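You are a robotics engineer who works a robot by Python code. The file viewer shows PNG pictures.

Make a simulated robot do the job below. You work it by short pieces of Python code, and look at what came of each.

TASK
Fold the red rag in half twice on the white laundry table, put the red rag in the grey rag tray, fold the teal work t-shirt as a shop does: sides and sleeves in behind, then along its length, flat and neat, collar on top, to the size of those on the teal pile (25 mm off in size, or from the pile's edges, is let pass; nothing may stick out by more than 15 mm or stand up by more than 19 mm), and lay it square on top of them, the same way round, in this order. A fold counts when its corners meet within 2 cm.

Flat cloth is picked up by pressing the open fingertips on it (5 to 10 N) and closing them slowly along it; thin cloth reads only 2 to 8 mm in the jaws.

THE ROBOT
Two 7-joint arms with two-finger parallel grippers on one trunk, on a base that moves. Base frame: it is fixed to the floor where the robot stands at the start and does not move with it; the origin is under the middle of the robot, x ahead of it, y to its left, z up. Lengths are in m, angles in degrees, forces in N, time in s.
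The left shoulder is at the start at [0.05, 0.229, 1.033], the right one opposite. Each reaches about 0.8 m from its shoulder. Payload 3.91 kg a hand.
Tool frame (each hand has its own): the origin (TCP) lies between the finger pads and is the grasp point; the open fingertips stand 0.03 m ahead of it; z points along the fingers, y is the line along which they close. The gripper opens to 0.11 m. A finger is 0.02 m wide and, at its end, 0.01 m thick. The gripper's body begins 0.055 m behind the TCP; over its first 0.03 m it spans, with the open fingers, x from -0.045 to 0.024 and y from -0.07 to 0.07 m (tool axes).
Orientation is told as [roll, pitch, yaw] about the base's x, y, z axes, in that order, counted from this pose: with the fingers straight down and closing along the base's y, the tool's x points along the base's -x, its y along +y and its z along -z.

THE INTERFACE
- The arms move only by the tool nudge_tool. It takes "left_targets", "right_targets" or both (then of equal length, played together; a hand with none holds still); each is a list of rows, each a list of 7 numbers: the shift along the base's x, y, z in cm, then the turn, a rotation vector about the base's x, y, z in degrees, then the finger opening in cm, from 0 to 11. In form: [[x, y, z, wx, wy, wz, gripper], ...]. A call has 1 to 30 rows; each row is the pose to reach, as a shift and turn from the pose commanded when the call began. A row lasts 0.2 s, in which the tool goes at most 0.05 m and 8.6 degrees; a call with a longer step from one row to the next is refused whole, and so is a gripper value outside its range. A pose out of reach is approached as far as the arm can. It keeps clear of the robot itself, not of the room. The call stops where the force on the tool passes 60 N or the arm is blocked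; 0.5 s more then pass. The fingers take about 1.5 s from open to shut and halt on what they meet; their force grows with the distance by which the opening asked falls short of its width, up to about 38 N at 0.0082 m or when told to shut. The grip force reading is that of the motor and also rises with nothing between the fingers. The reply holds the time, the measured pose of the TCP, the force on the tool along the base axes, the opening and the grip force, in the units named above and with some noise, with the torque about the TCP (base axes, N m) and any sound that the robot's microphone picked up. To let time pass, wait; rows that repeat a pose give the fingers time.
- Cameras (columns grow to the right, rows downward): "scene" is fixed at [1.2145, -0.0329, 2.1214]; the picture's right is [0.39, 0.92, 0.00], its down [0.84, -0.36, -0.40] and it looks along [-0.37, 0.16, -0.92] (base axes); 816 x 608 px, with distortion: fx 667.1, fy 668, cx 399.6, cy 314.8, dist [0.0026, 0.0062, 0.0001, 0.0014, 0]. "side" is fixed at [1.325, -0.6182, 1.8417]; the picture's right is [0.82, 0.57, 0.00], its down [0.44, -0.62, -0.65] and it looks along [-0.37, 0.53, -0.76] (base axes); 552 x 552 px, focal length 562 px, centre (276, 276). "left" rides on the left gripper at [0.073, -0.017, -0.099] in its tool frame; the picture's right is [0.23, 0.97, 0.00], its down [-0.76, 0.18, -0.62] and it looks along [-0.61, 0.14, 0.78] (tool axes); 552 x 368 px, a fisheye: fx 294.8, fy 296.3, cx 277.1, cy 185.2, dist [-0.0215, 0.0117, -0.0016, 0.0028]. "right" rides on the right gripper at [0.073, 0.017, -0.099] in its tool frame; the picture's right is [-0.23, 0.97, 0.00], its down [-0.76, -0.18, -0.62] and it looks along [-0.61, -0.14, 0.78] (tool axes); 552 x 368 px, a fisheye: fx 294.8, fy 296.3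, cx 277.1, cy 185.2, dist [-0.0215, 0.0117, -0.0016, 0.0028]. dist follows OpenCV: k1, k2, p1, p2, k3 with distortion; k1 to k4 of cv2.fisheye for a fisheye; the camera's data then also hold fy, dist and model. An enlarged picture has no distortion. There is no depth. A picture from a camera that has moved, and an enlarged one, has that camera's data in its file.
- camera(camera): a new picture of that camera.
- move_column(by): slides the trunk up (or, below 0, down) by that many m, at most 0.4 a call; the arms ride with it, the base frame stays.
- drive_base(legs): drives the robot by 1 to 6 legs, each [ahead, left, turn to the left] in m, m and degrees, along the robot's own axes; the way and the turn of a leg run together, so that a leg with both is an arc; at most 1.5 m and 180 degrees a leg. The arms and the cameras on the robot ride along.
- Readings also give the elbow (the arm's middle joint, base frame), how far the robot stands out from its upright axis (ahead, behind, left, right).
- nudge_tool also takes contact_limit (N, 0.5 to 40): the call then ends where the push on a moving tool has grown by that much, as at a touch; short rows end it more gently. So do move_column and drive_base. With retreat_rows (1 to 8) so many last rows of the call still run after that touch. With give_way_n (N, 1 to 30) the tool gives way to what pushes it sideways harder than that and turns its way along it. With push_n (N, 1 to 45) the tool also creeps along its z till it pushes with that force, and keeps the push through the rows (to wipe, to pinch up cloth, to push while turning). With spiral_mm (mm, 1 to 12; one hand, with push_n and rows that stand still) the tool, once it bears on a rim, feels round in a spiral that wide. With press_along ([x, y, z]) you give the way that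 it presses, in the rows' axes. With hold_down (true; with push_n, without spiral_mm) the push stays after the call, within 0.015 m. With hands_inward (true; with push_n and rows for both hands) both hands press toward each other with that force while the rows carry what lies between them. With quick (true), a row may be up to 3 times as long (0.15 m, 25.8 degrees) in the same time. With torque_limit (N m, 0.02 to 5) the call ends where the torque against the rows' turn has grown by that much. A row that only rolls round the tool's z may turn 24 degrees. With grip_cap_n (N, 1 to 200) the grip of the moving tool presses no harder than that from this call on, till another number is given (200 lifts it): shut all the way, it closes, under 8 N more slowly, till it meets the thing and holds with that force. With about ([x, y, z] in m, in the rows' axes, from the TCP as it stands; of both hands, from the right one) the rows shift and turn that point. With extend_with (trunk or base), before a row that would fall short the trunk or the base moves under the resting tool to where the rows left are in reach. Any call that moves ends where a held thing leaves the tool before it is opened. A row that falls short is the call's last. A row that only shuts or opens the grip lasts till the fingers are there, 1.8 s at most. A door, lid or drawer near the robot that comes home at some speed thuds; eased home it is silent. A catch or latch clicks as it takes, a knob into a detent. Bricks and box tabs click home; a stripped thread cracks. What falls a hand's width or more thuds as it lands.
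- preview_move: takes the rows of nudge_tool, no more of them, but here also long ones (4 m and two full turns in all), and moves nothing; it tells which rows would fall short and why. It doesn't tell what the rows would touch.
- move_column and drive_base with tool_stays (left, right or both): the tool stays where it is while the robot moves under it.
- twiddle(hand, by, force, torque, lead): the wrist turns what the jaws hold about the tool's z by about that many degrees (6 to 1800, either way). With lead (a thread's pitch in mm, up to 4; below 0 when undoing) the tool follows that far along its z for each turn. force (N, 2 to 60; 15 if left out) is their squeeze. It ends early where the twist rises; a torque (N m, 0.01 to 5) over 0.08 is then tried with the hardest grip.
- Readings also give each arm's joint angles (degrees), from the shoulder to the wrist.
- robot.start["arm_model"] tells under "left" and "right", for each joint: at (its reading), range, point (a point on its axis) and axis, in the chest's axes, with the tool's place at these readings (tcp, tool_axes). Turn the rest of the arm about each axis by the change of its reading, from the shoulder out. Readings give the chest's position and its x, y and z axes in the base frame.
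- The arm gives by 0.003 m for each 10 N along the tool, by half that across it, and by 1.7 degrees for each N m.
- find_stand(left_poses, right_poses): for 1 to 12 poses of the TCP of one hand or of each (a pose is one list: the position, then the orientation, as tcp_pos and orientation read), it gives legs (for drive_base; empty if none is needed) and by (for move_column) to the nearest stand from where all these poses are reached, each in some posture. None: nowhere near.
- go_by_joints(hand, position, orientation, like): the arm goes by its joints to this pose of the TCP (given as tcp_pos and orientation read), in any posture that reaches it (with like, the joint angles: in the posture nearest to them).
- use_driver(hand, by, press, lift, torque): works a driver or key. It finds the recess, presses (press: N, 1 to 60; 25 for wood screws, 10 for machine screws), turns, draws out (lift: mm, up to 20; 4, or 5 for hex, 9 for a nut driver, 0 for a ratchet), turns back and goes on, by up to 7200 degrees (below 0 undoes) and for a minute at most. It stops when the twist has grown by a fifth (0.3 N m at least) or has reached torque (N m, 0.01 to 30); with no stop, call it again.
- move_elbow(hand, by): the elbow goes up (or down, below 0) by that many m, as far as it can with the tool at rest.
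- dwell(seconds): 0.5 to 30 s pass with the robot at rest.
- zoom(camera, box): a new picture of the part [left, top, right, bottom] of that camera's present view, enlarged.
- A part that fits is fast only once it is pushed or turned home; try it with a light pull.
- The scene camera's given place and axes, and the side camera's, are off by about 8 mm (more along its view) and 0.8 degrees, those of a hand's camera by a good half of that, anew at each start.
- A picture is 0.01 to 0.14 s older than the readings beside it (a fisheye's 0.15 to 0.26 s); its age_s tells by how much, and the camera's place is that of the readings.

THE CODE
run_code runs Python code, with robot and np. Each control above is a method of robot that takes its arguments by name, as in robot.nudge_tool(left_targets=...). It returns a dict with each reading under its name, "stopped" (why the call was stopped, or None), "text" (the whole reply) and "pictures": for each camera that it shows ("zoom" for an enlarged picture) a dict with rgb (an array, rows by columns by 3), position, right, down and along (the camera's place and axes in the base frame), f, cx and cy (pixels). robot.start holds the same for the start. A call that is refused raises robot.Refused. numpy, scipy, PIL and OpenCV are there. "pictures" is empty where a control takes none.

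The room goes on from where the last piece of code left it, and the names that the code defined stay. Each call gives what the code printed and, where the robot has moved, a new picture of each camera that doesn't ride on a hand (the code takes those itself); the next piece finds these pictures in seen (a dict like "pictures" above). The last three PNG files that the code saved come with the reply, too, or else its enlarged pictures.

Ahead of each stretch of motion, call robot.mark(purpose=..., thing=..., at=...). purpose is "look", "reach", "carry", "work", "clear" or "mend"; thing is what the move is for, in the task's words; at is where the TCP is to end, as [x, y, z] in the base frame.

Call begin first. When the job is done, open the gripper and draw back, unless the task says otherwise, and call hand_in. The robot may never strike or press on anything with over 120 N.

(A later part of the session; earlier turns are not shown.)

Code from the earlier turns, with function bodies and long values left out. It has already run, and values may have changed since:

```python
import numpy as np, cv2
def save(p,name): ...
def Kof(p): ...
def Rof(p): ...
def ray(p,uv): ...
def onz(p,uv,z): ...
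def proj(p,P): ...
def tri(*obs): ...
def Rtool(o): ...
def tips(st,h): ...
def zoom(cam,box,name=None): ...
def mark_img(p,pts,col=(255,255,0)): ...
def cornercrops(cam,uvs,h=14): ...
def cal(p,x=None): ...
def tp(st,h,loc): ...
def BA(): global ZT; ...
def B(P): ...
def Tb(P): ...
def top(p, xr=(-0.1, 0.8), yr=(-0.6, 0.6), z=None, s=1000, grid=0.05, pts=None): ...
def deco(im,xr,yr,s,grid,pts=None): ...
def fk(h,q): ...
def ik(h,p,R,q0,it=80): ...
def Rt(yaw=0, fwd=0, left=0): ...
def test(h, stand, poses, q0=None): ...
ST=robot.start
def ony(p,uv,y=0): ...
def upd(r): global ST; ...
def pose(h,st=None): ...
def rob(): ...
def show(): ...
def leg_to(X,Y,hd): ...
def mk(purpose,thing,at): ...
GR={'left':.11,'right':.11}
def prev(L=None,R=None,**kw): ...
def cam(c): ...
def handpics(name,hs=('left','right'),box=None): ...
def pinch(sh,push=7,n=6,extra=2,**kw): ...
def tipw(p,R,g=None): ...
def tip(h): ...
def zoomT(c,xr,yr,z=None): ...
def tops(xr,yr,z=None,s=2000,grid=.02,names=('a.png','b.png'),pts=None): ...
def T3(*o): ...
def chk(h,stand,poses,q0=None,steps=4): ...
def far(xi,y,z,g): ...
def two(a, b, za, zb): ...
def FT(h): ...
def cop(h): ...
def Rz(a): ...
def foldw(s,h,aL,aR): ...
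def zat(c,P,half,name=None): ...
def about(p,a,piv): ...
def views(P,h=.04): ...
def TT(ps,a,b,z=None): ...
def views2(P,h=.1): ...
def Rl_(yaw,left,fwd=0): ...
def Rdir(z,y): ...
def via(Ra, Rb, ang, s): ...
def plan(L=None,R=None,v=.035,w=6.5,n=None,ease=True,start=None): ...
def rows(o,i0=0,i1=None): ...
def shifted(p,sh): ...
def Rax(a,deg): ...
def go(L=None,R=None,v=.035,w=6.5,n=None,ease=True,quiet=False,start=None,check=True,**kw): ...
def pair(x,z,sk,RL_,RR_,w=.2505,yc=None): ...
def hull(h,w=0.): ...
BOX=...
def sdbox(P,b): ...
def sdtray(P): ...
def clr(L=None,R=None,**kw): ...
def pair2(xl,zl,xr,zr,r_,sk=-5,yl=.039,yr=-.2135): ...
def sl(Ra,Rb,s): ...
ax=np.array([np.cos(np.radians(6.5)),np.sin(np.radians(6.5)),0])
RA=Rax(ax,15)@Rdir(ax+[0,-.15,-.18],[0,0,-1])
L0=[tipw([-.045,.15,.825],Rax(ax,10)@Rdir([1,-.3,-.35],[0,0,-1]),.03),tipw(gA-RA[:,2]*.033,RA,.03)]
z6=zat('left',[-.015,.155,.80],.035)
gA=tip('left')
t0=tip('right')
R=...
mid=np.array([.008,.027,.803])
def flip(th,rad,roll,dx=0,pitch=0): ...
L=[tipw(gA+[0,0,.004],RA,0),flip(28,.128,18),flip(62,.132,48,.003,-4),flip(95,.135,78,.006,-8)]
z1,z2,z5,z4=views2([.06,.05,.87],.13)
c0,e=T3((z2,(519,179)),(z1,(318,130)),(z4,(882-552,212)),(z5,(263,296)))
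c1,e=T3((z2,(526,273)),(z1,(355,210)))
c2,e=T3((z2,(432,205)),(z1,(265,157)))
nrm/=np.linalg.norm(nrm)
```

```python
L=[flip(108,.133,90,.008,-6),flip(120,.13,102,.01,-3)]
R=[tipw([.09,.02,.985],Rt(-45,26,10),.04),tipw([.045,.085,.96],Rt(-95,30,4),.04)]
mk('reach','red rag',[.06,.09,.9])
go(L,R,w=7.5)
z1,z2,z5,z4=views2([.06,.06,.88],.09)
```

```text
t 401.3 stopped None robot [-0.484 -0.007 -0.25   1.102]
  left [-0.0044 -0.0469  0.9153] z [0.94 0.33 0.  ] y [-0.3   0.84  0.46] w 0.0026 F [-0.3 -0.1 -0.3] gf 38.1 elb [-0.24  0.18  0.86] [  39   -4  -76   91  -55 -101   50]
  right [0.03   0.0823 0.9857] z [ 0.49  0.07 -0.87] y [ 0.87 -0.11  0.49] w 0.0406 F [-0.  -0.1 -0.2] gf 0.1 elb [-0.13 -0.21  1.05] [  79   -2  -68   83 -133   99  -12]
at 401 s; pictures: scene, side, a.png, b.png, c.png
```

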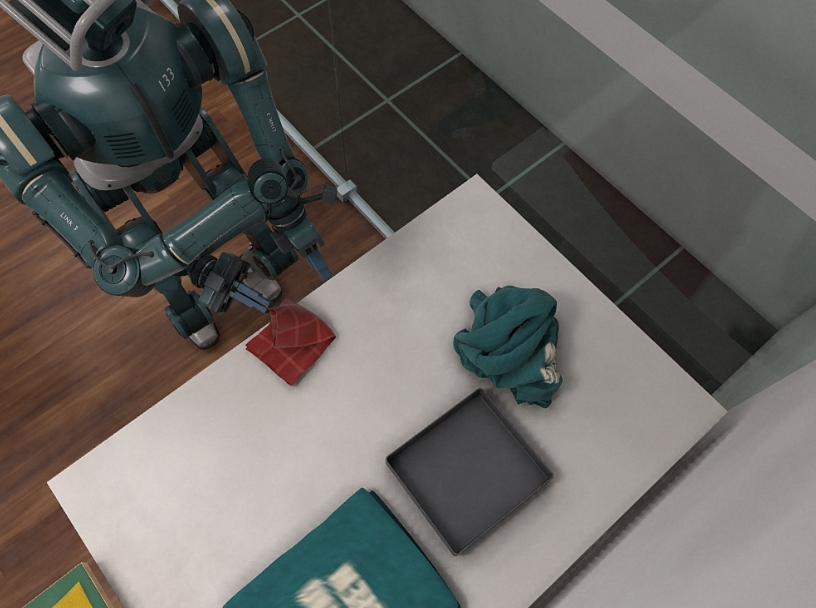

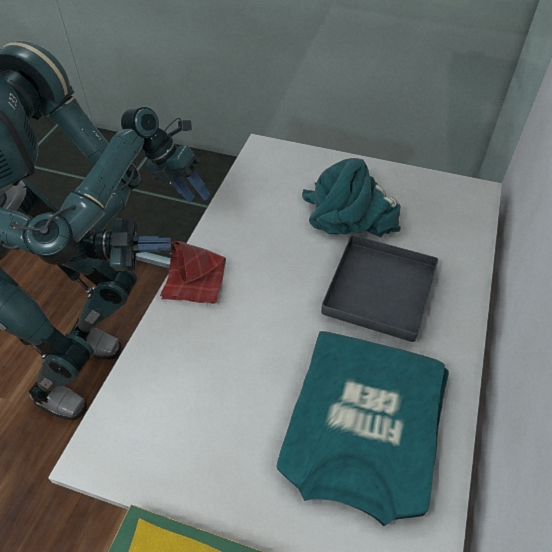

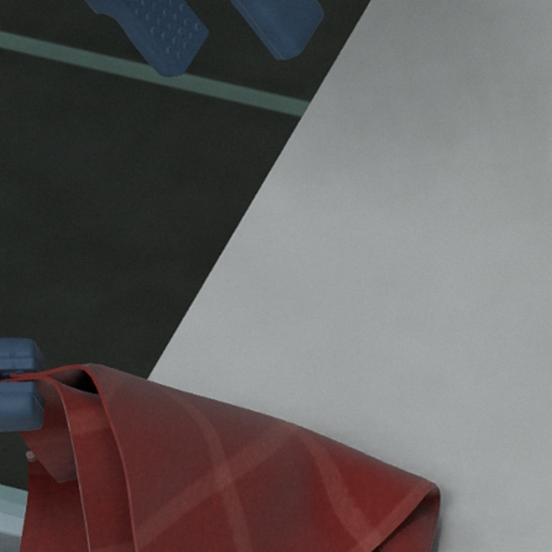

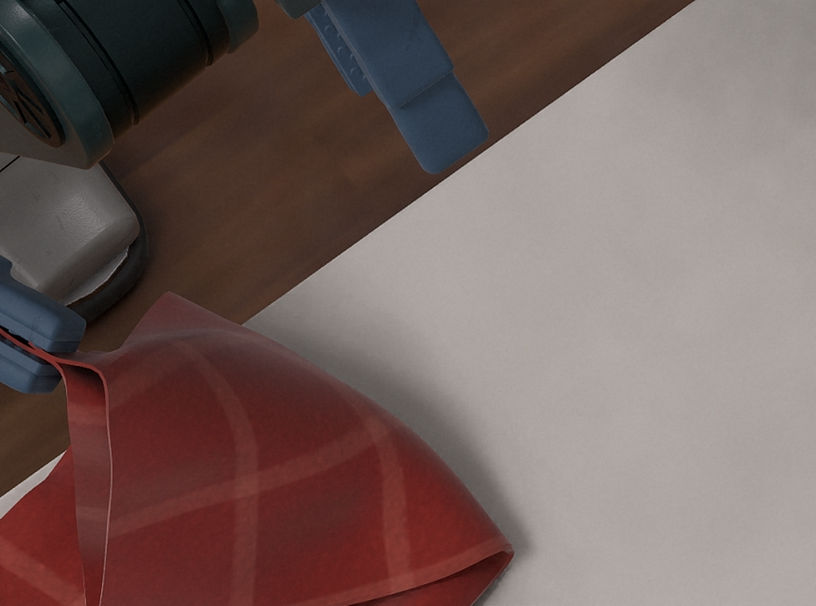

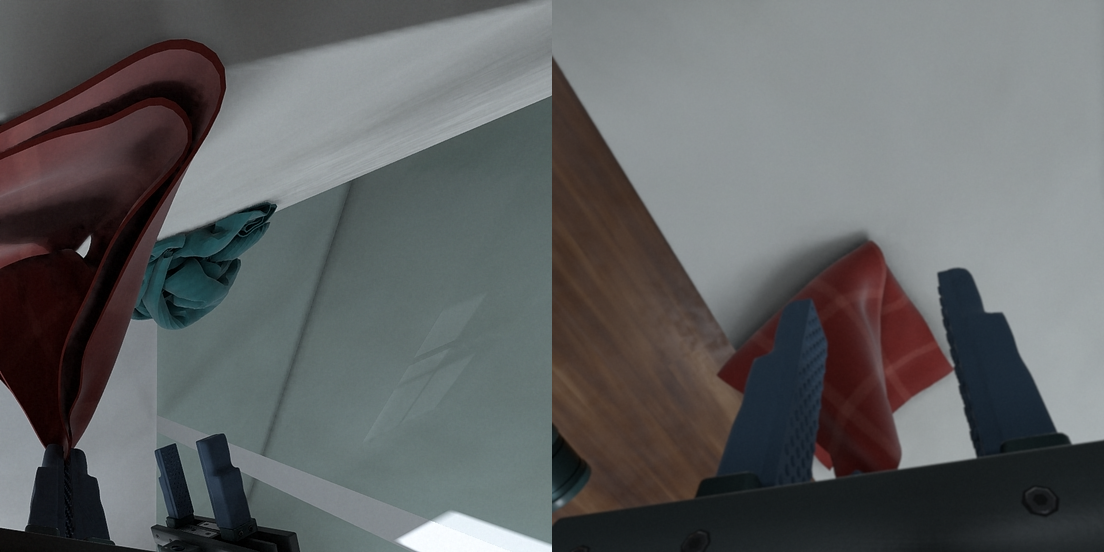

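```python
ps=tops((-0.08,0.18),(-0.16,0.12),s=2800)
print(tip('left'))
```

```text
[ 0.0239 -0.037   0.9153]
at 401 s; pictures: a.png, b.png
```

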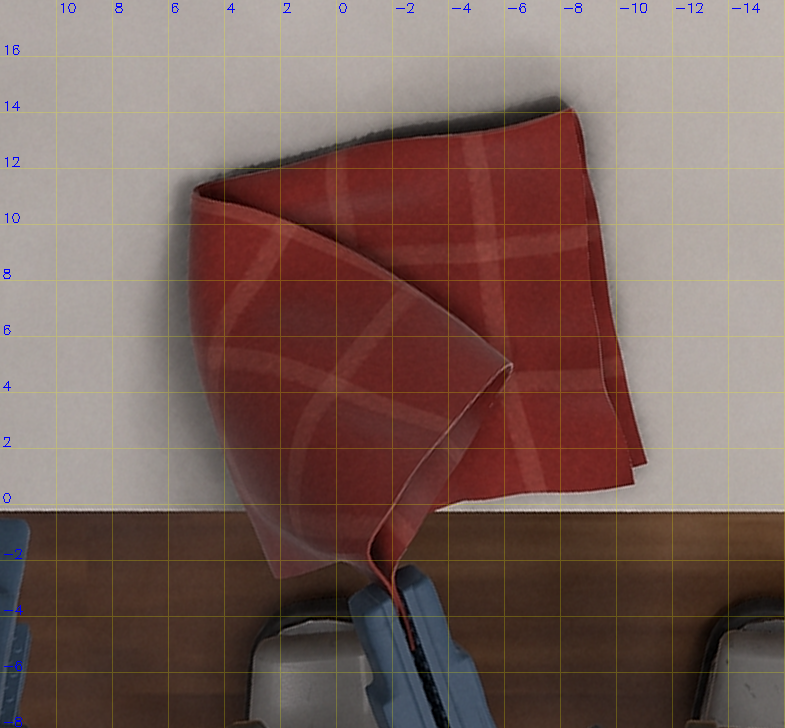

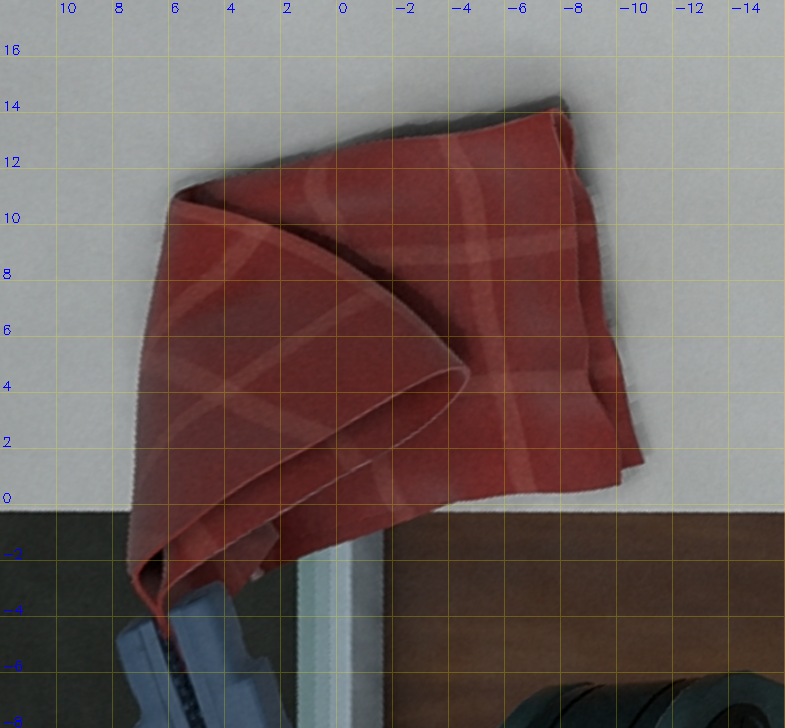

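```python
c0,e=TT(ps,(.049,-.063),(.048,-.047));print(c0,e)
c1,e=TT(ps,(.079,-.026),(.079,-.016));print('crease',c1,e,(c1-c0)/np.linalg.norm(c1-c0))
c2,e=TT(ps,(.027,-.042),(.026,-.002));print('top layer edge',c2,e,(c2-c0)/np.linalg.norm(c2-c0))
c3,e=TT(ps,(.02,-.046),(.012,-.012));print('low layer edge',c3,e)
nrm=np.cross(c1-c0,c2-c0);nrm/=np.linalg.norm(nrm);print(nrm)
za=zat('side',c0+[0,.01,.01],.05);zb=zat('scene',c0+[0,.01,.01],.05);save(za['rgb'],'a.png');save(zb['rgb'],'b.png')
```

```text
[ 0.0598 -0.0658  0.8243] [0.0001 0.0001]
crease [ 0.0856 -0.0282  0.8145] [0.0003 0.0003] [ 0.5532  0.8061 -0.2101]
top layer edge [ 0.0548 -0.0497  0.8611] [0.0009 0.0009] [-0.1235  0.3977  0.9091]
low layer edge [ 0.0404 -0.0524  0.8513] [0.0023 0.0023]
[ 0.818  -0.4778  0.3202]
at 401 s; pictures: a.png, b.png
```

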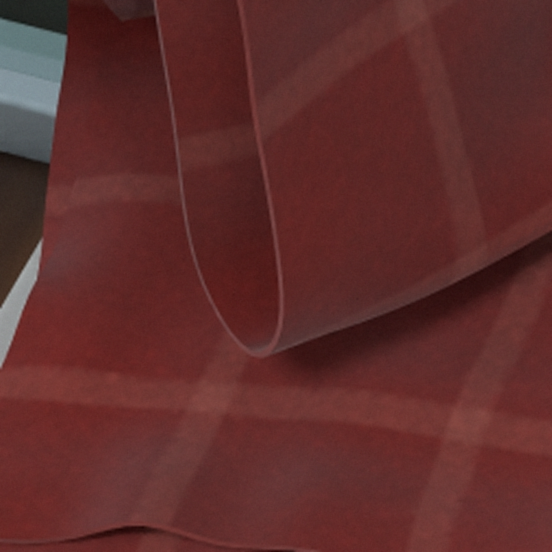

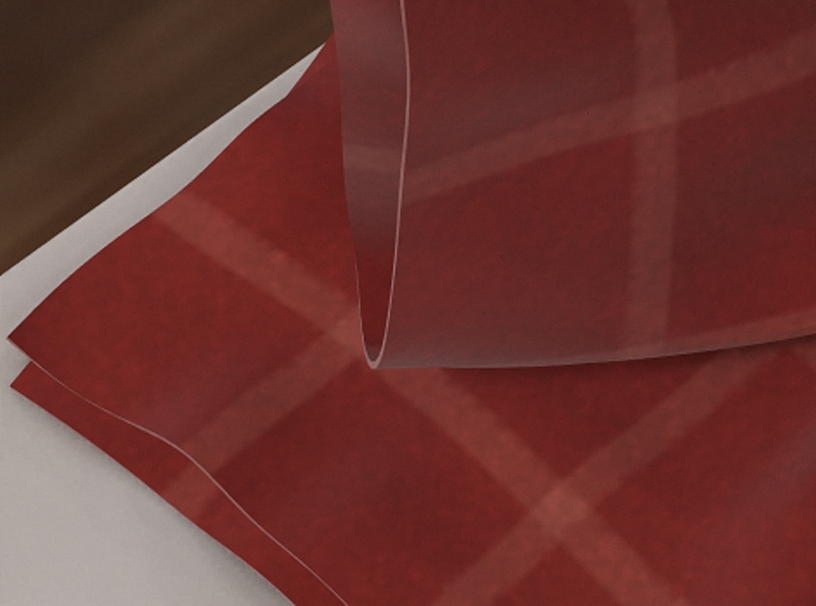

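```python
zf=np.array([.27,.73,-.63]);zf/=np.linalg.norm(zf);Rg=Rdir(zf,[.88,-.42,.0])
g=c0+np.array([.004,.014,.007])
R=[tipw([.115,.01,.96],Rt(-100,20,18),.035),tipw([.10,-.085,.91],Rdir([.25,.62,-.74],[.92,-.35,0]),.03),tipw(g-zf*.04,Rg,.028)]
clr(None,R+[tipw(g,Rg,.026)])
mk('reach','red rag',g)
go(None,R,v=.03)
z1,z2,z5,z4=views2(g,.05)
```

```text
clear {'right': {'fing-table': 0.025}}
t 404.2 stopped None robot [-0.484 -0.007 -0.25   1.102]
  left [-0.0044 -0.0467  0.9153] z [0.94 0.33 0.  ] y [-0.3   0.84  0.45] w 0.0026 F [-0.3  0.2 -0.5] gf 37.4 elb [-0.24  0.18  0.86] [  38   -4  -76   91  -55 -101   50]
  right [ 0.0448 -0.1022  0.8759] z [ 0.28  0.73 -0.63] y [ 0.92 -0.38 -0.04] w 0.0287 F [-0.5  0.4 -0.3] gf 0.0 elb [-0.25 -0.39  0.91] [  40   33  -36   96 -103   66  -32]
at 404 s; pictures: scene, side, a.png, b.png, c.png
```

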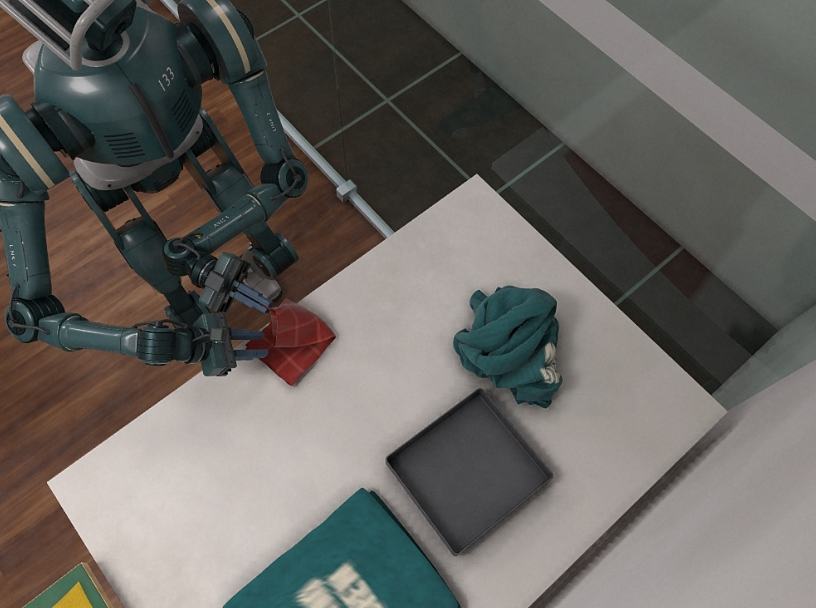

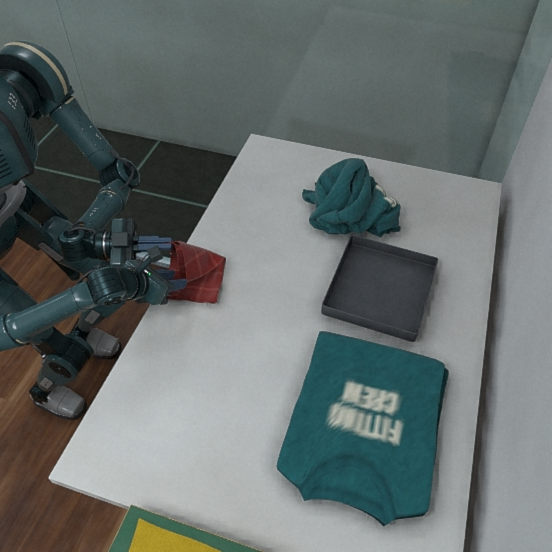

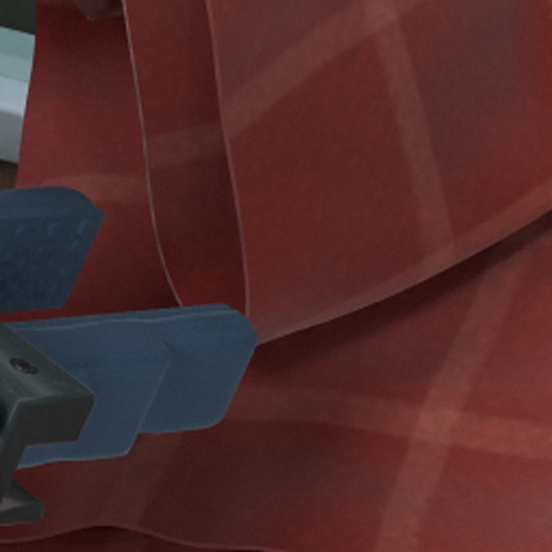

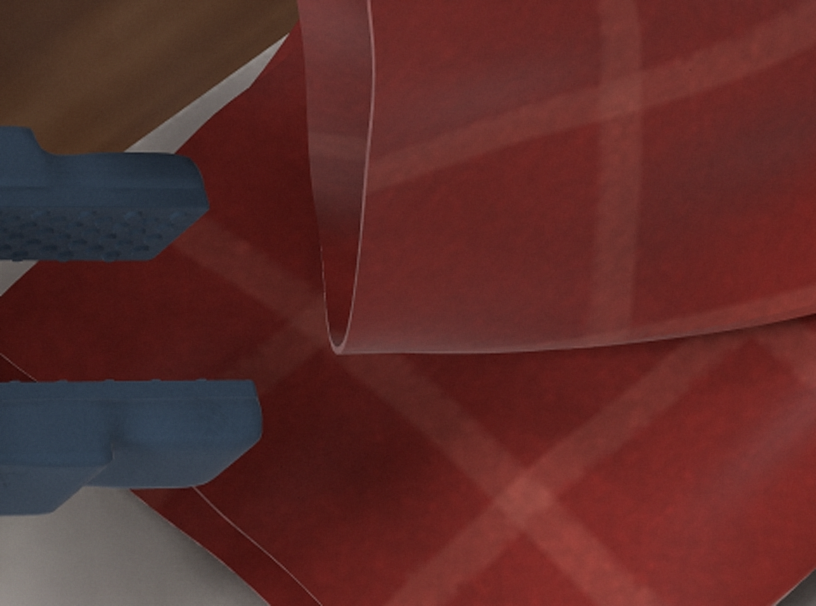

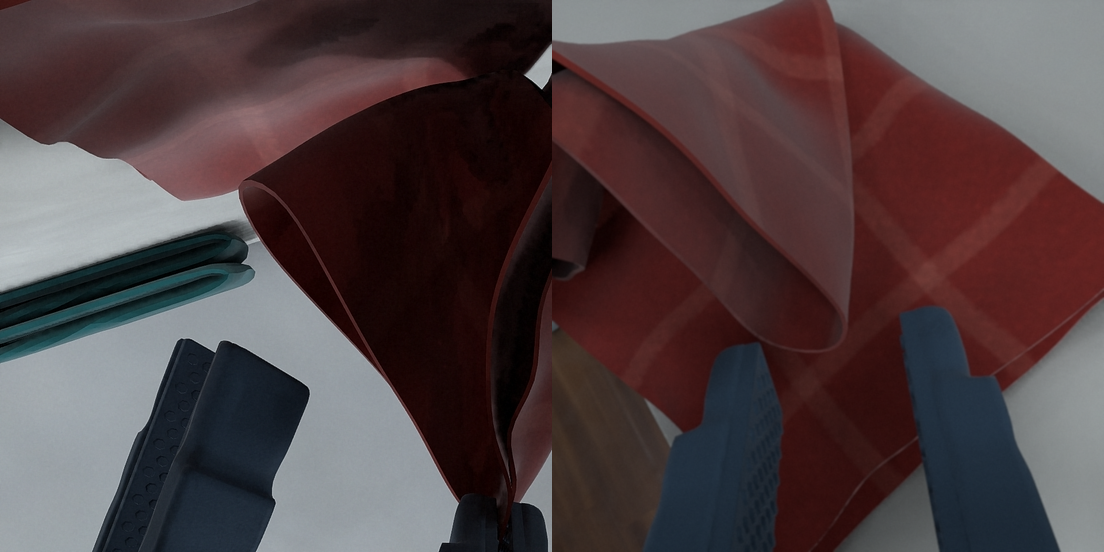

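```python
g=c0+np.array([.001,.014,.003])
mk('reach','red rag',g)
go(None,[tipw(g-zf*.025-[0,.002,.003],Rg,.04),tipw(g,Rg,.038)],v=.012,quiet=True)
go(None,[tipw(g+[.003,0,0],Rg,0)],n=4)
z1,z2,z5,z4=views2(g,.05)
```

```text
t 406.4 stopped None robot [-0.484 -0.007 -0.25   1.102]
  left [-0.0044 -0.0467  0.9153] z [0.94 0.33 0.  ] y [-0.3   0.84  0.45] w 0.0026 F [-0.3  0.1 -0.3] gf 37.7 elb [-0.24  0.18  0.86] [  38   -4  -76   91  -55 -101   50]
  right [ 0.0558 -0.0741  0.8459] z [ 0.26  0.73 -0.63] y [ 0.93 -0.38 -0.05] w 0.0 F [-0.4  0.3 -0.5] gf 0.2 elb [-0.24 -0.37  0.9 ] [  40   28  -39   90 -105   64  -34]
at 406 s; pictures: scene, side, a.png, b.png, c.png
```

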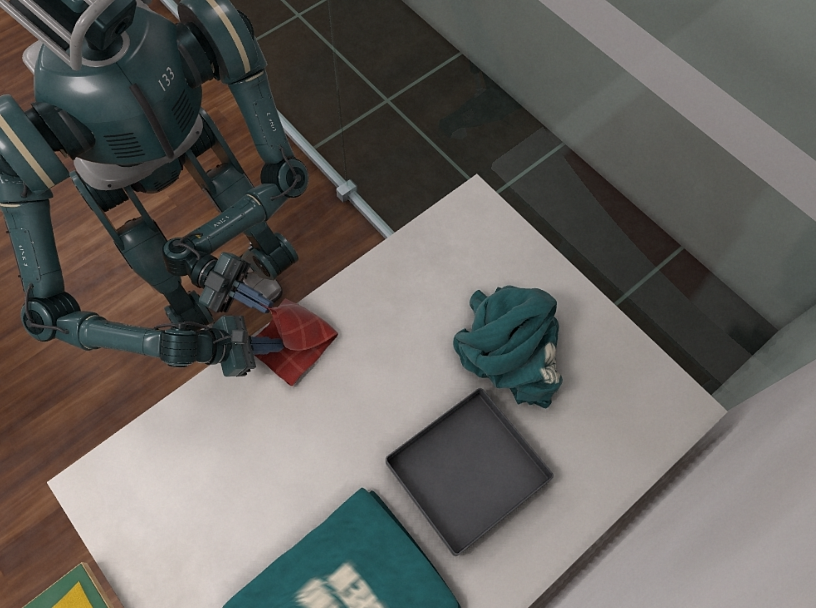

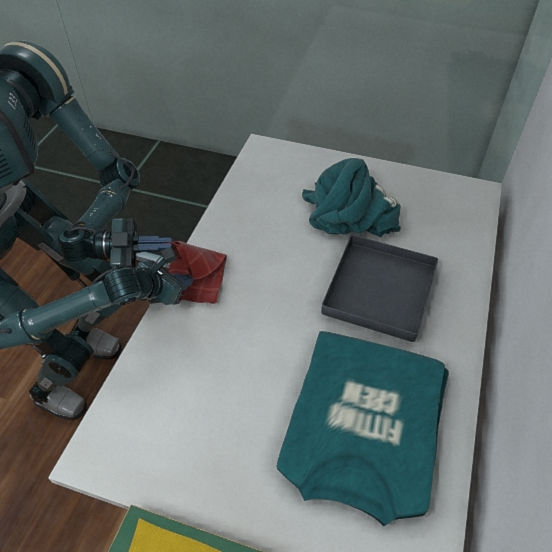

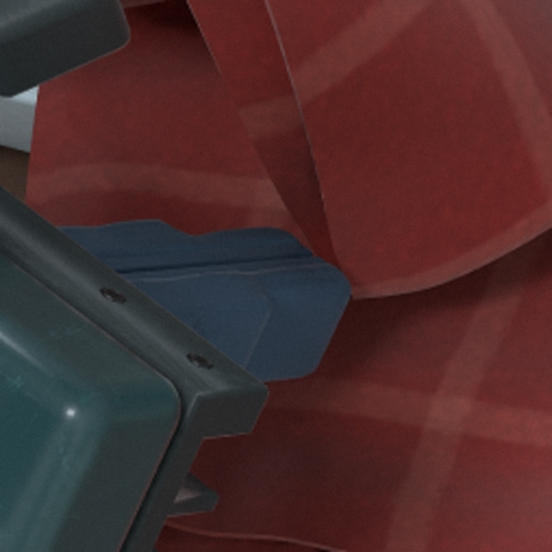

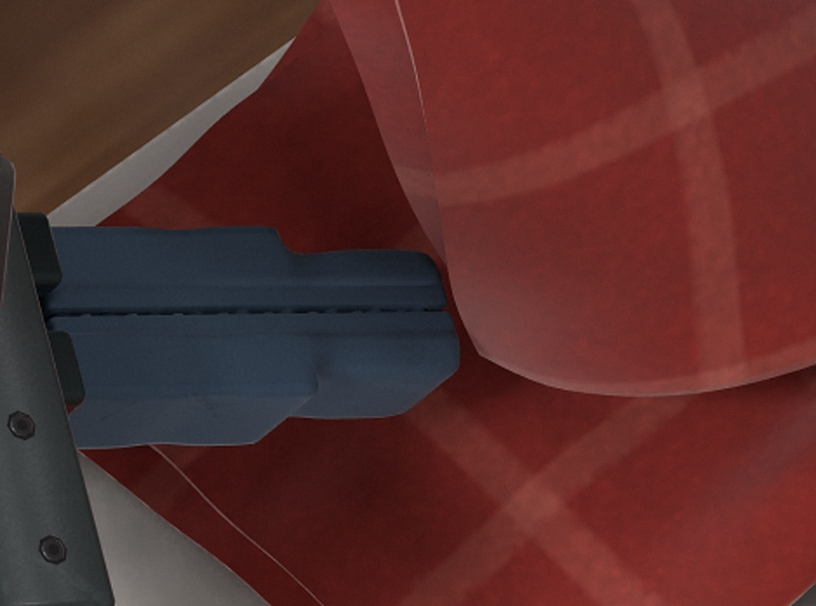

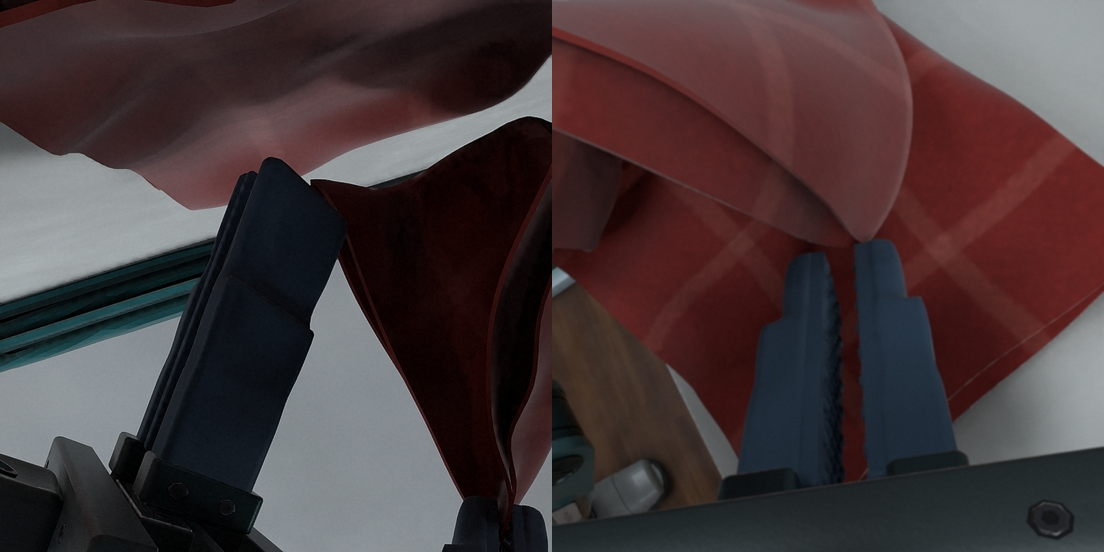

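```python
RLn=pose('left')[1];RLf=Rdir([np.cos(.245),np.sin(.245),-.2],[0,0,1])
Rg2=Rdir([.15,.80,-.58],[.98,-.18,0]);Rg3=Rdir([0,.80,-.6],[1,0,0])
R=[tipw([.047,-.05,.827],Rg,0),tipw([.05,-.024,.825],Rg2,0),tipw([.088,-.036,.826],Rg2,0),tipw([.112,-.05,.827],Rg3,0),tipw([.126,-.058,.827],Rg3,0)]
tl=tip('left')
L=[tipw(tl,RLn,0),tipw(tl+[0,-.002,0],sl(RLn,RLf,.05),0),tipw([.03,-.06,.892],sl(RLn,RLf,.4),0),tipw([.032,-.083,.86],sl(RLn,RLf,.75),0),tipw([.032,-.093,.834],RLf,0)]
clr(L,R)
mk('work','red rag',L[-1][0])
go(L,R,v=.012)
ps=tops((-0.08,0.18),(-0.16,0.12),s=2800)
z5=zat('left',[.02,-.09,.81],.06);z4=zat('right',[.11,-.05,.81],.07);save(np.hstack([z5['rgb'],z4['rgb']]),'c.png')
```

```text
clear {'left': {'fing-table': 0.026}, 'right': {'body-table': 0.04, 'fing-table': 0.019}}
t 409.9 stopped None robot [-0.484 -0.007 -0.25   1.102]
  left [ 0.0035 -0.0998  0.8403] z [ 0.95  0.24 -0.2 ] y [0.19 0.04 0.98] w 0.0026 F [-0.3  0.2 -0.5] gf 37.7 elb [-0.22  0.15  0.89] [ 44  -9 -84  78 -36 -98   0]
  right [ 0.1254 -0.0819  0.8454] z [ 0.01  0.8  -0.59] y [ 1.   -0.01  0.01] w 0.0 F [-0.3  0.4 -0.5] gf 0.0 elb [-0.17 -0.3   0.96] [ 58  15 -40  46 -88  79 -78]
at 410 s; pictures: scene, side, a.png, b.png, c.png
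```

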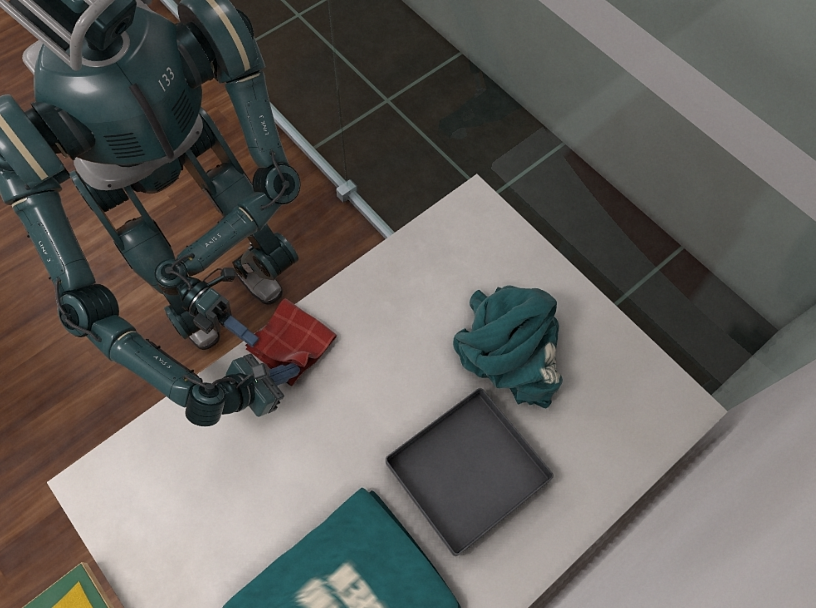

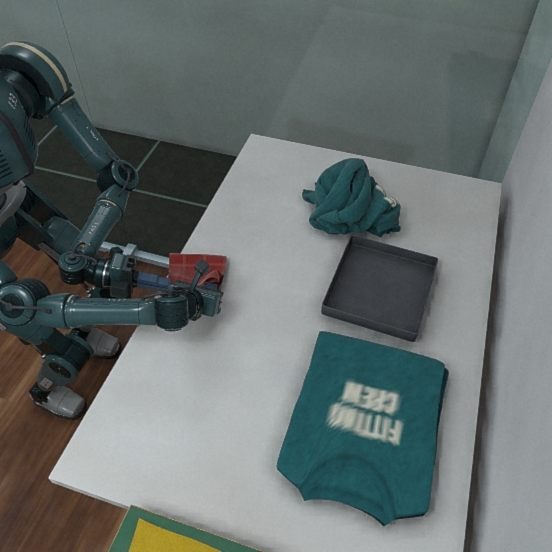

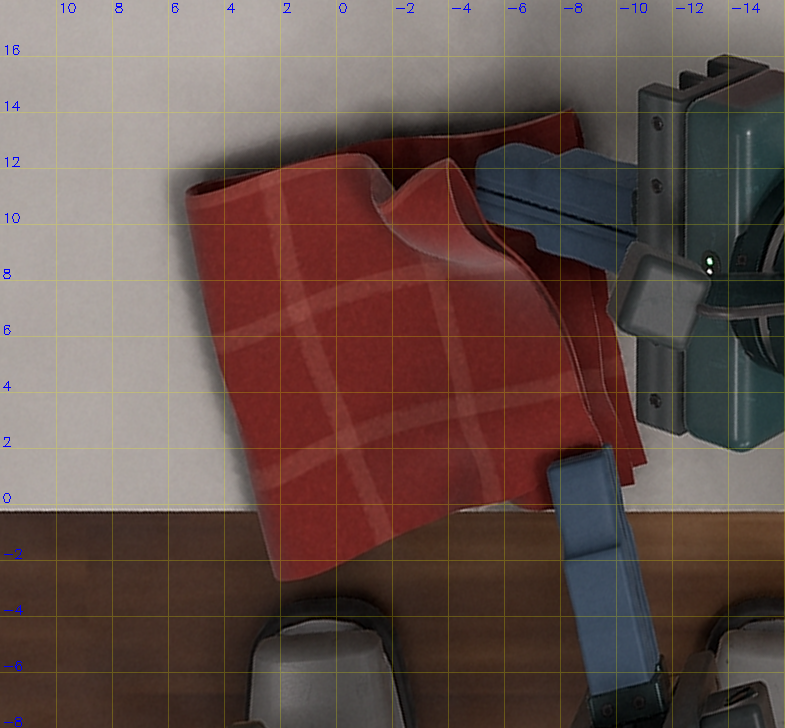

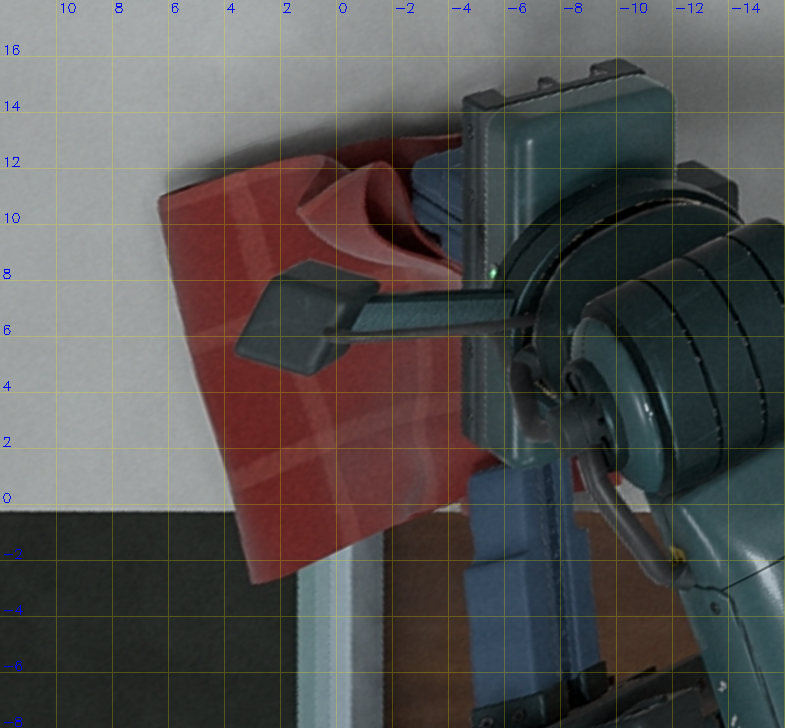

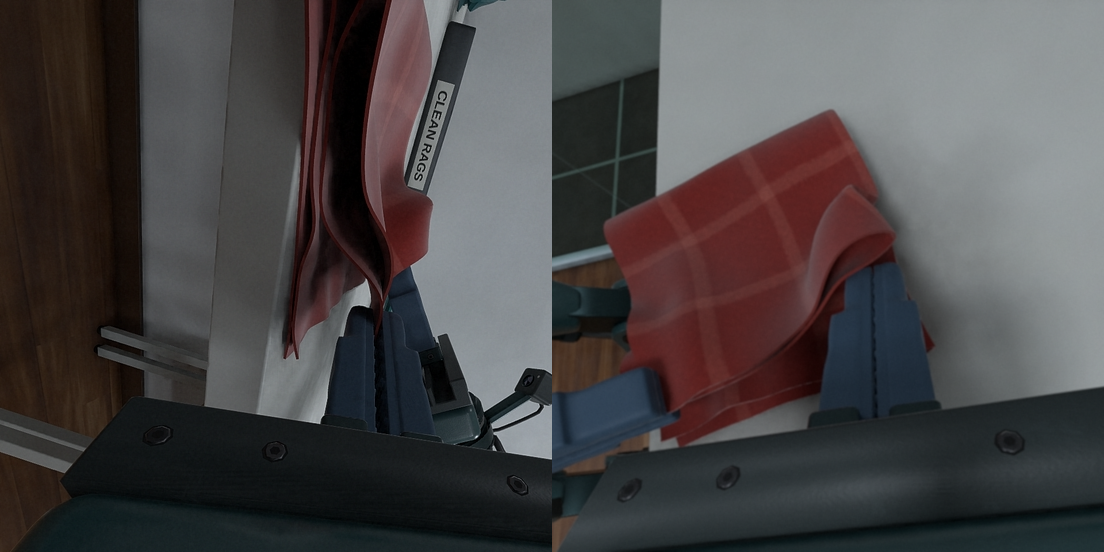

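```python
Rg4=Rdir([.05,.83,-.56],[.5,.45,.74])
R=[tipw([.127,-.075,.835],Rg3,.01),tipw([.13,-.092,.85],sl(Rg3,Rg4,.6),.028)]
clr(None,R)
mk('mend','red rag',R[-1][0])
go(None,R,v=.012)
z1,z2,z5,z4=views2([.125,-.045,.83],.045)
```

```text
clear {'right': {'body-table': 0.038, 'fing-table': 0.021}}
t 412.3 stopped None robot [-0.484 -0.007 -0.25   1.102]
  left [ 0.0037 -0.1003  0.8403] z [ 0.95  0.24 -0.2 ] y [0.19 0.05 0.98] w 0.0026 F [ 0.   0.  -0.4] gf 38.1 elb [-0.22  0.15  0.89] [ 44  -9 -84  78 -36 -98   0]
  right [ 0.1293 -0.1165  0.8669] z [ 0.04  0.81 -0.58] y [0.81 0.32 0.5 ] w 0.0281 F [-0.6  0.6 -0.3] gf 0.1 elb [-0.17 -0.33  0.96] [  59   19  -38   49  -86   81 -113]
at 412 s; pictures: scene, side, a.png, b.png, c.png
```

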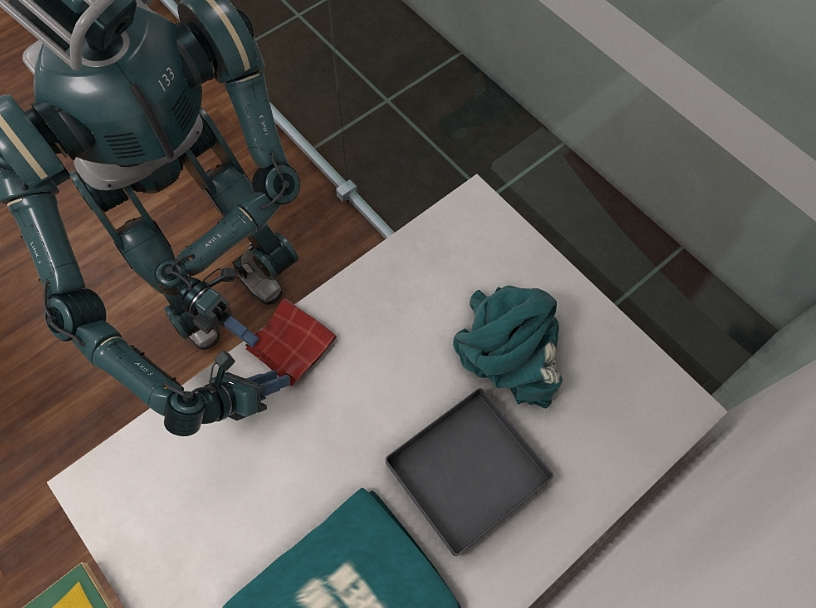

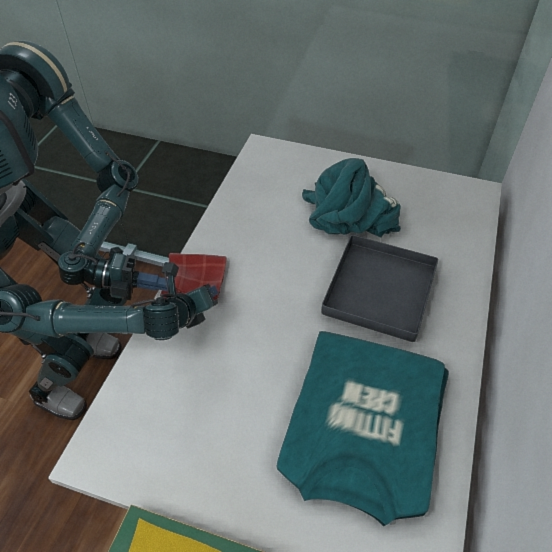

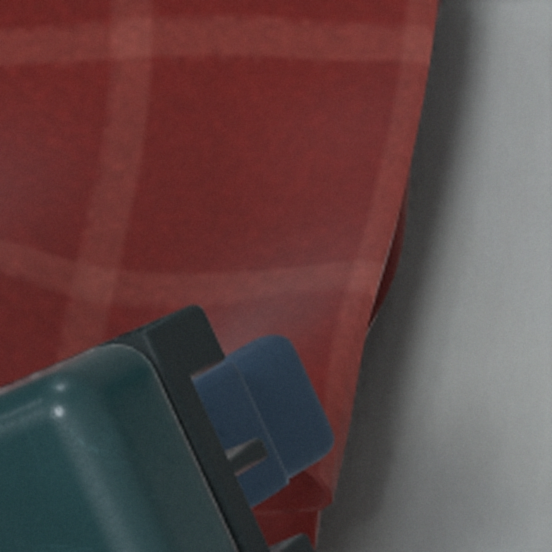

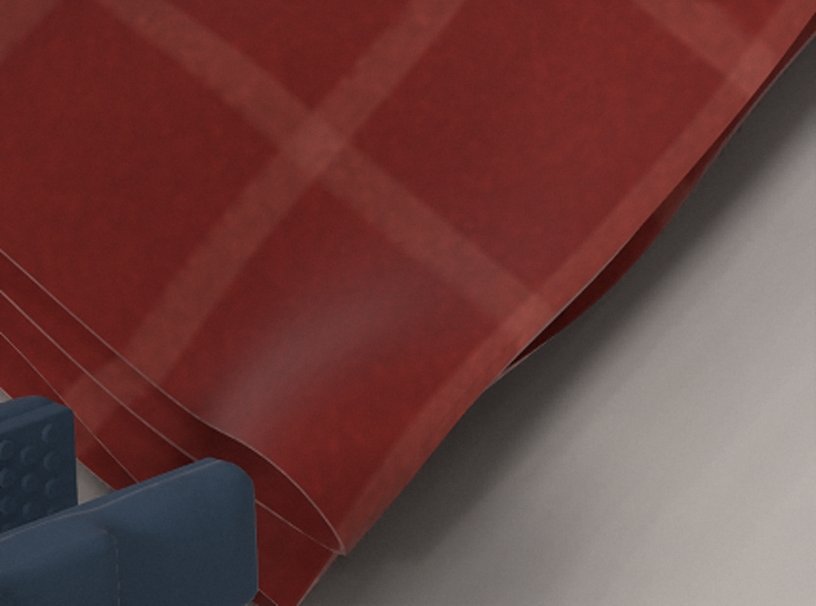

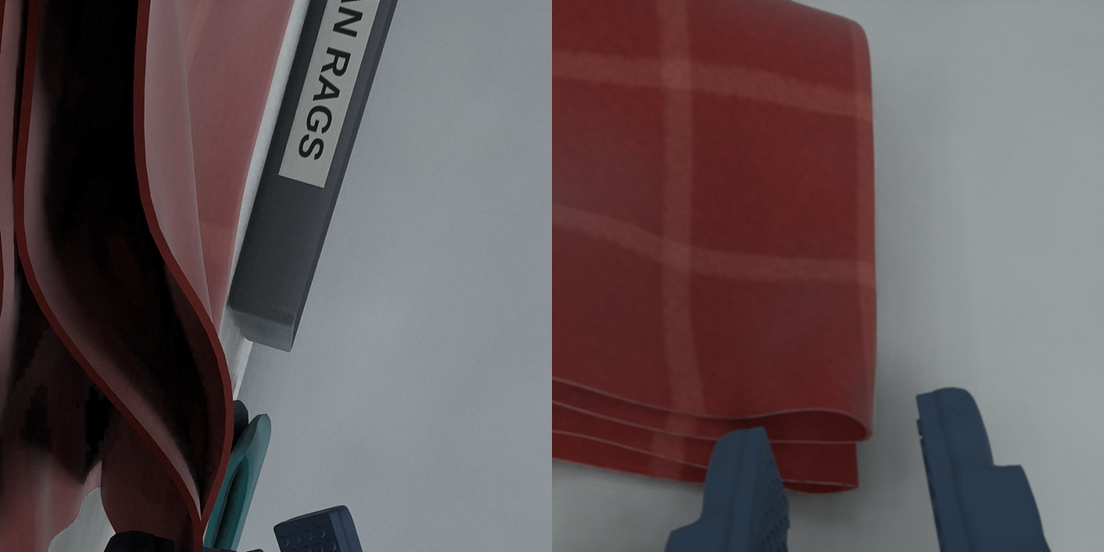

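```python
show()
print(tip('left'),tip('right'),GR)
```

```text
t 412.3 stopped None robot [-0.484 -0.007 -0.25   1.102]
  left [ 0.0037 -0.1003  0.8403] z [ 0.95  0.24 -0.2 ] y [0.19 0.05 0.98] w 0.0026 F [ 0.   0.  -0.4] gf 38.1 elb [-0.22  0.15  0.89] [ 44  -9 -84  78 -36 -98   0]
  right [ 0.1293 -0.1165  0.8669] z [ 0.04  0.81 -0.58] y [0.81 0.32 0.5 ] w 0.0281 F [-0.6  0.6 -0.3] gf 0.1 elb [-0.17 -0.33  0.96] [  59   19  -38   49  -86   81 -113]
[ 0.0322 -0.0932  0.8343] [ 0.1304 -0.0922  0.8494] {'left': 0.0, 'right': 0.028}
at 412 s; pictures: none, as the robot has not moved
```

```python
zs=views2([0.05,-0.05,0.81],.11)
```

```text
at 412 s; pictures: a.png, b.png, c.png
```

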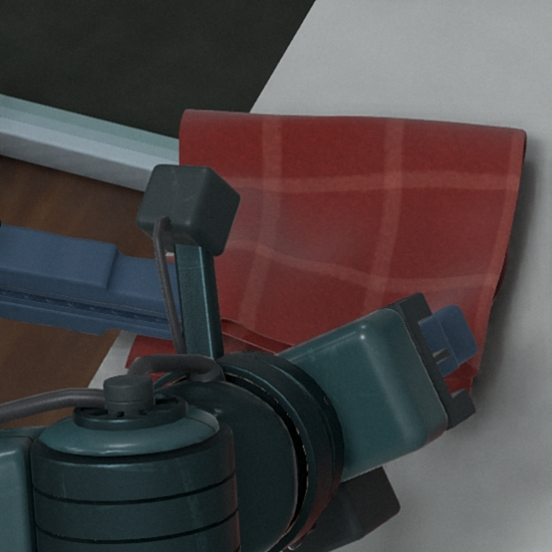

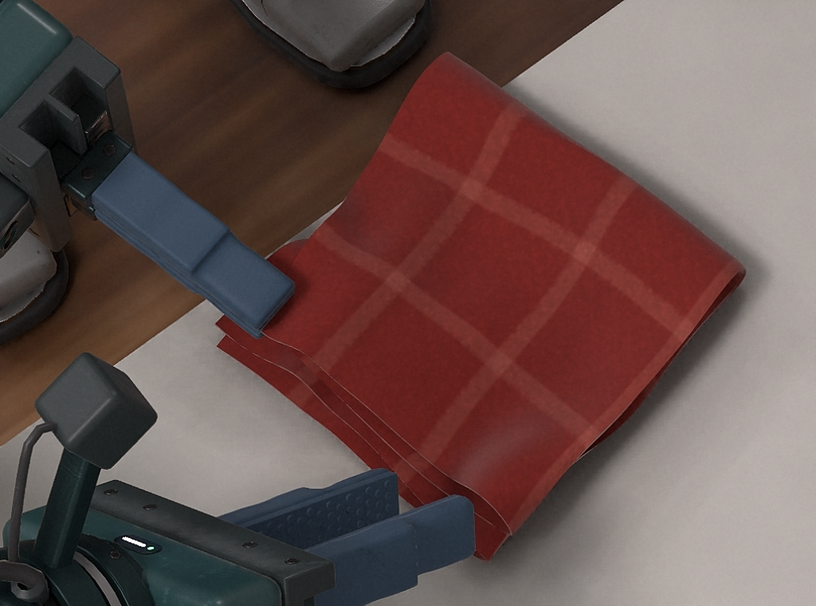

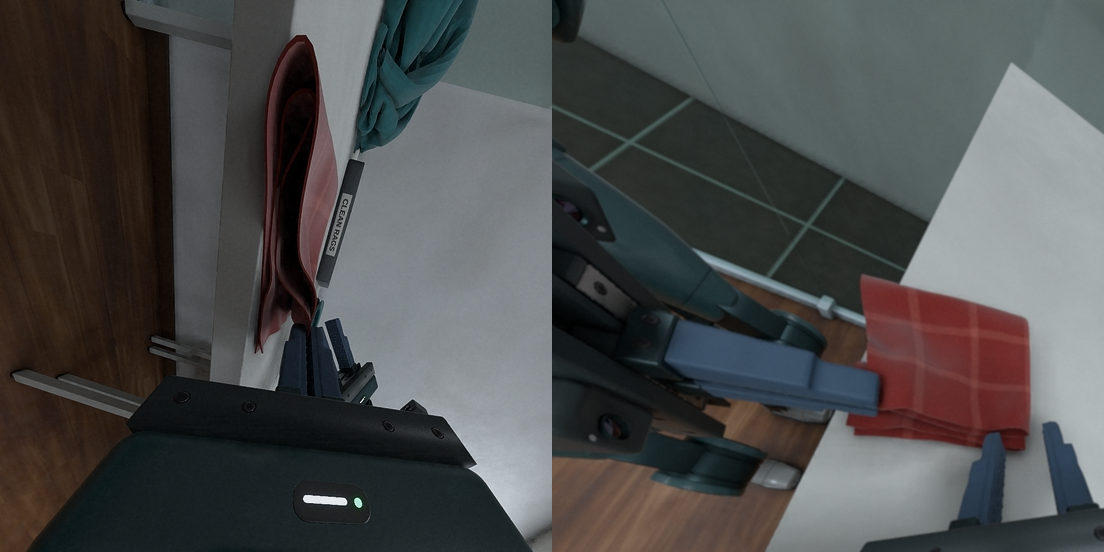

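```python
Rp=Rt(-80,0,12)
L=[tipw([0.028,-0.097,0.8215],RLf,0)]
R=[tipw([0.115,-0.07,0.86],sl(pose('right')[1],Rp,.5),.04),tipw([0.077,-0.045,0.835],Rp,.055)]
clr(L,R); print(prev(L,R))
print(Rp.round(2))
```

```text
Traceback (most recent call last):
  File "code165", line 4, in <module>
    clr(L,R); print(prev(L,R))
    ~~~^^^^^
  File "code147", line 20, in clr
    o=plan(L,R,**kw);res={}
  File "code116", line 13, in plan
    seg=np.max([np.maximum.reduce([np.linalg.norm(np.diff(k[:,:3],axis=0),axis=1)/v,np.degrees(np.linalg.norm(np.diff(k[:,3:6],axis=0),axis=1))/w,np.abs(np.diff(k[:,6]))/.014,np.full(len(k)-1,.2)]) for k in K.values()],axis=0)
ValueError: setting an array element with a sequence. The requested array has an inhomogeneous shape after 1 dimensions. The detected shape was (2,) + inhomogeneous part.
at 412 s; pictures: none, as the robot has not moved
```

```python
L=[tipw([0.030,-0.095,0.828],RLf,0),tipw([0.028,-0.097,0.8215],RLf,0)]
clr(L,R); print(prev(L,R))
print(Rp.round(2)); print(BOX)
```

```text
clear {'left': {'fing-table': 0.014}, 'right': {'body-table': 0.037, 'fing-table': 0.033}}
9 rows; every row is in reach
{'stopped': None, 'text': 'every row is in reach', 'every row is in reach': '', 'pictures': {}}
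[[-0.17  0.98  0.  ]
 [ 0.96  0.17  0.21]
 [ 0.2   0.04 -0.98]]
{'table': ((0, 0.745), (-0.556, 0.56), (0.0, np.float64(0.7980097838946587))), 'pile': ((0.399, 0.675), (-0.46, -0.1), (0.79, 0.832)), 'wall': ((0.775, 2), (-2, 2), (0, 2.5)), 'glass': ((-2, 2), (0.58, 2), (0, 2.5)), 'cart': ((0.18, 0.9), (-1.3, -0.567), (0, 0.845))}
at 412 s; pictures: scene, side
```

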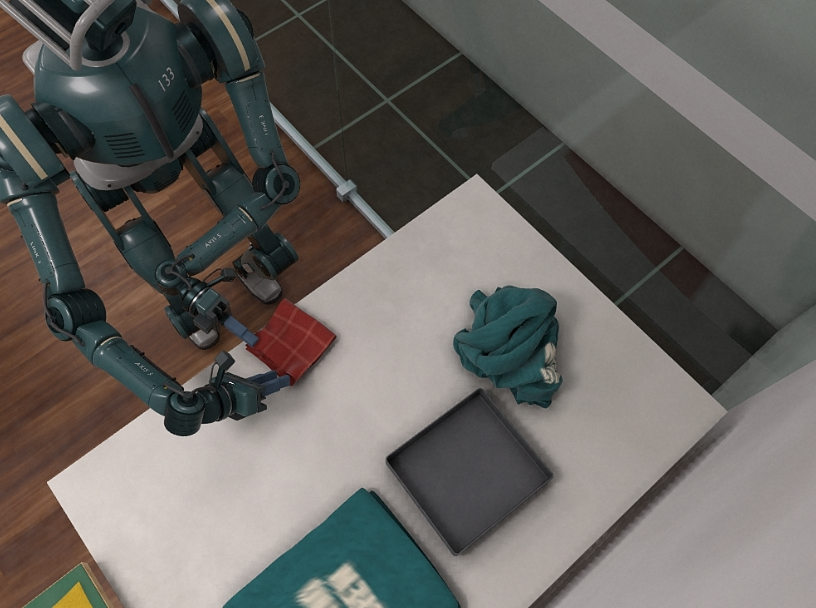

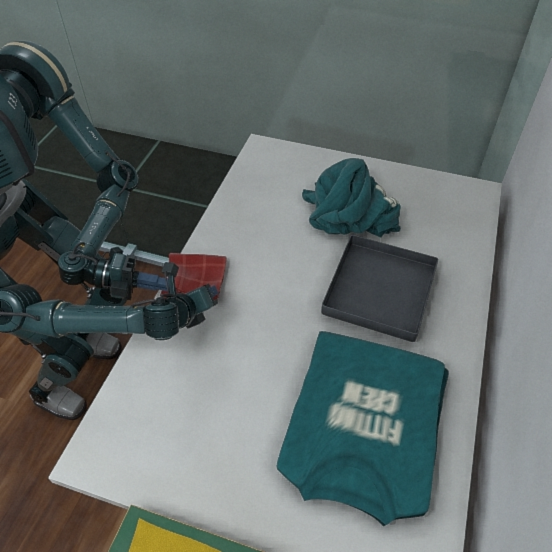

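```python
Rp=Rdir([-0.036,0.205,-0.98],[0.985,0.174,0])
R=[tipw([0.115,-0.07,0.86],sl(pose('right')[1],Rp,.5),.04),tipw([0.078,-0.047,0.826],Rp,.055)]
mk('work','red rag',[0.0,-0.104,0.827])
go(L,R)
zs=views([0.02,-0.09,0.81],.06)
```

```text
t 414.8 stopped None robot [-0.484 -0.007 -0.25   1.102]
  left [-0.0005 -0.1042  0.8277] z [ 0.95  0.24 -0.19] y [0.19 0.04 0.98] w 0.0026 F [-0.3  0.1 -0.4] gf 38.3 elb [-0.23  0.15  0.88] [ 43 -10 -86  75 -36 -98   2]
  right [ 0.0792 -0.0529  0.856 ] z [-0.04  0.2  -0.98] y [ 0.99  0.17 -0.  ] w 0.0561 F [-0.2  0.4 -0.2] gf 0.0 elb [-0.15 -0.28  1.  ] [  68   11  -60   62 -112   94  -56]
at 415 s; pictures: scene, side, a.png, b.png, c.png
```

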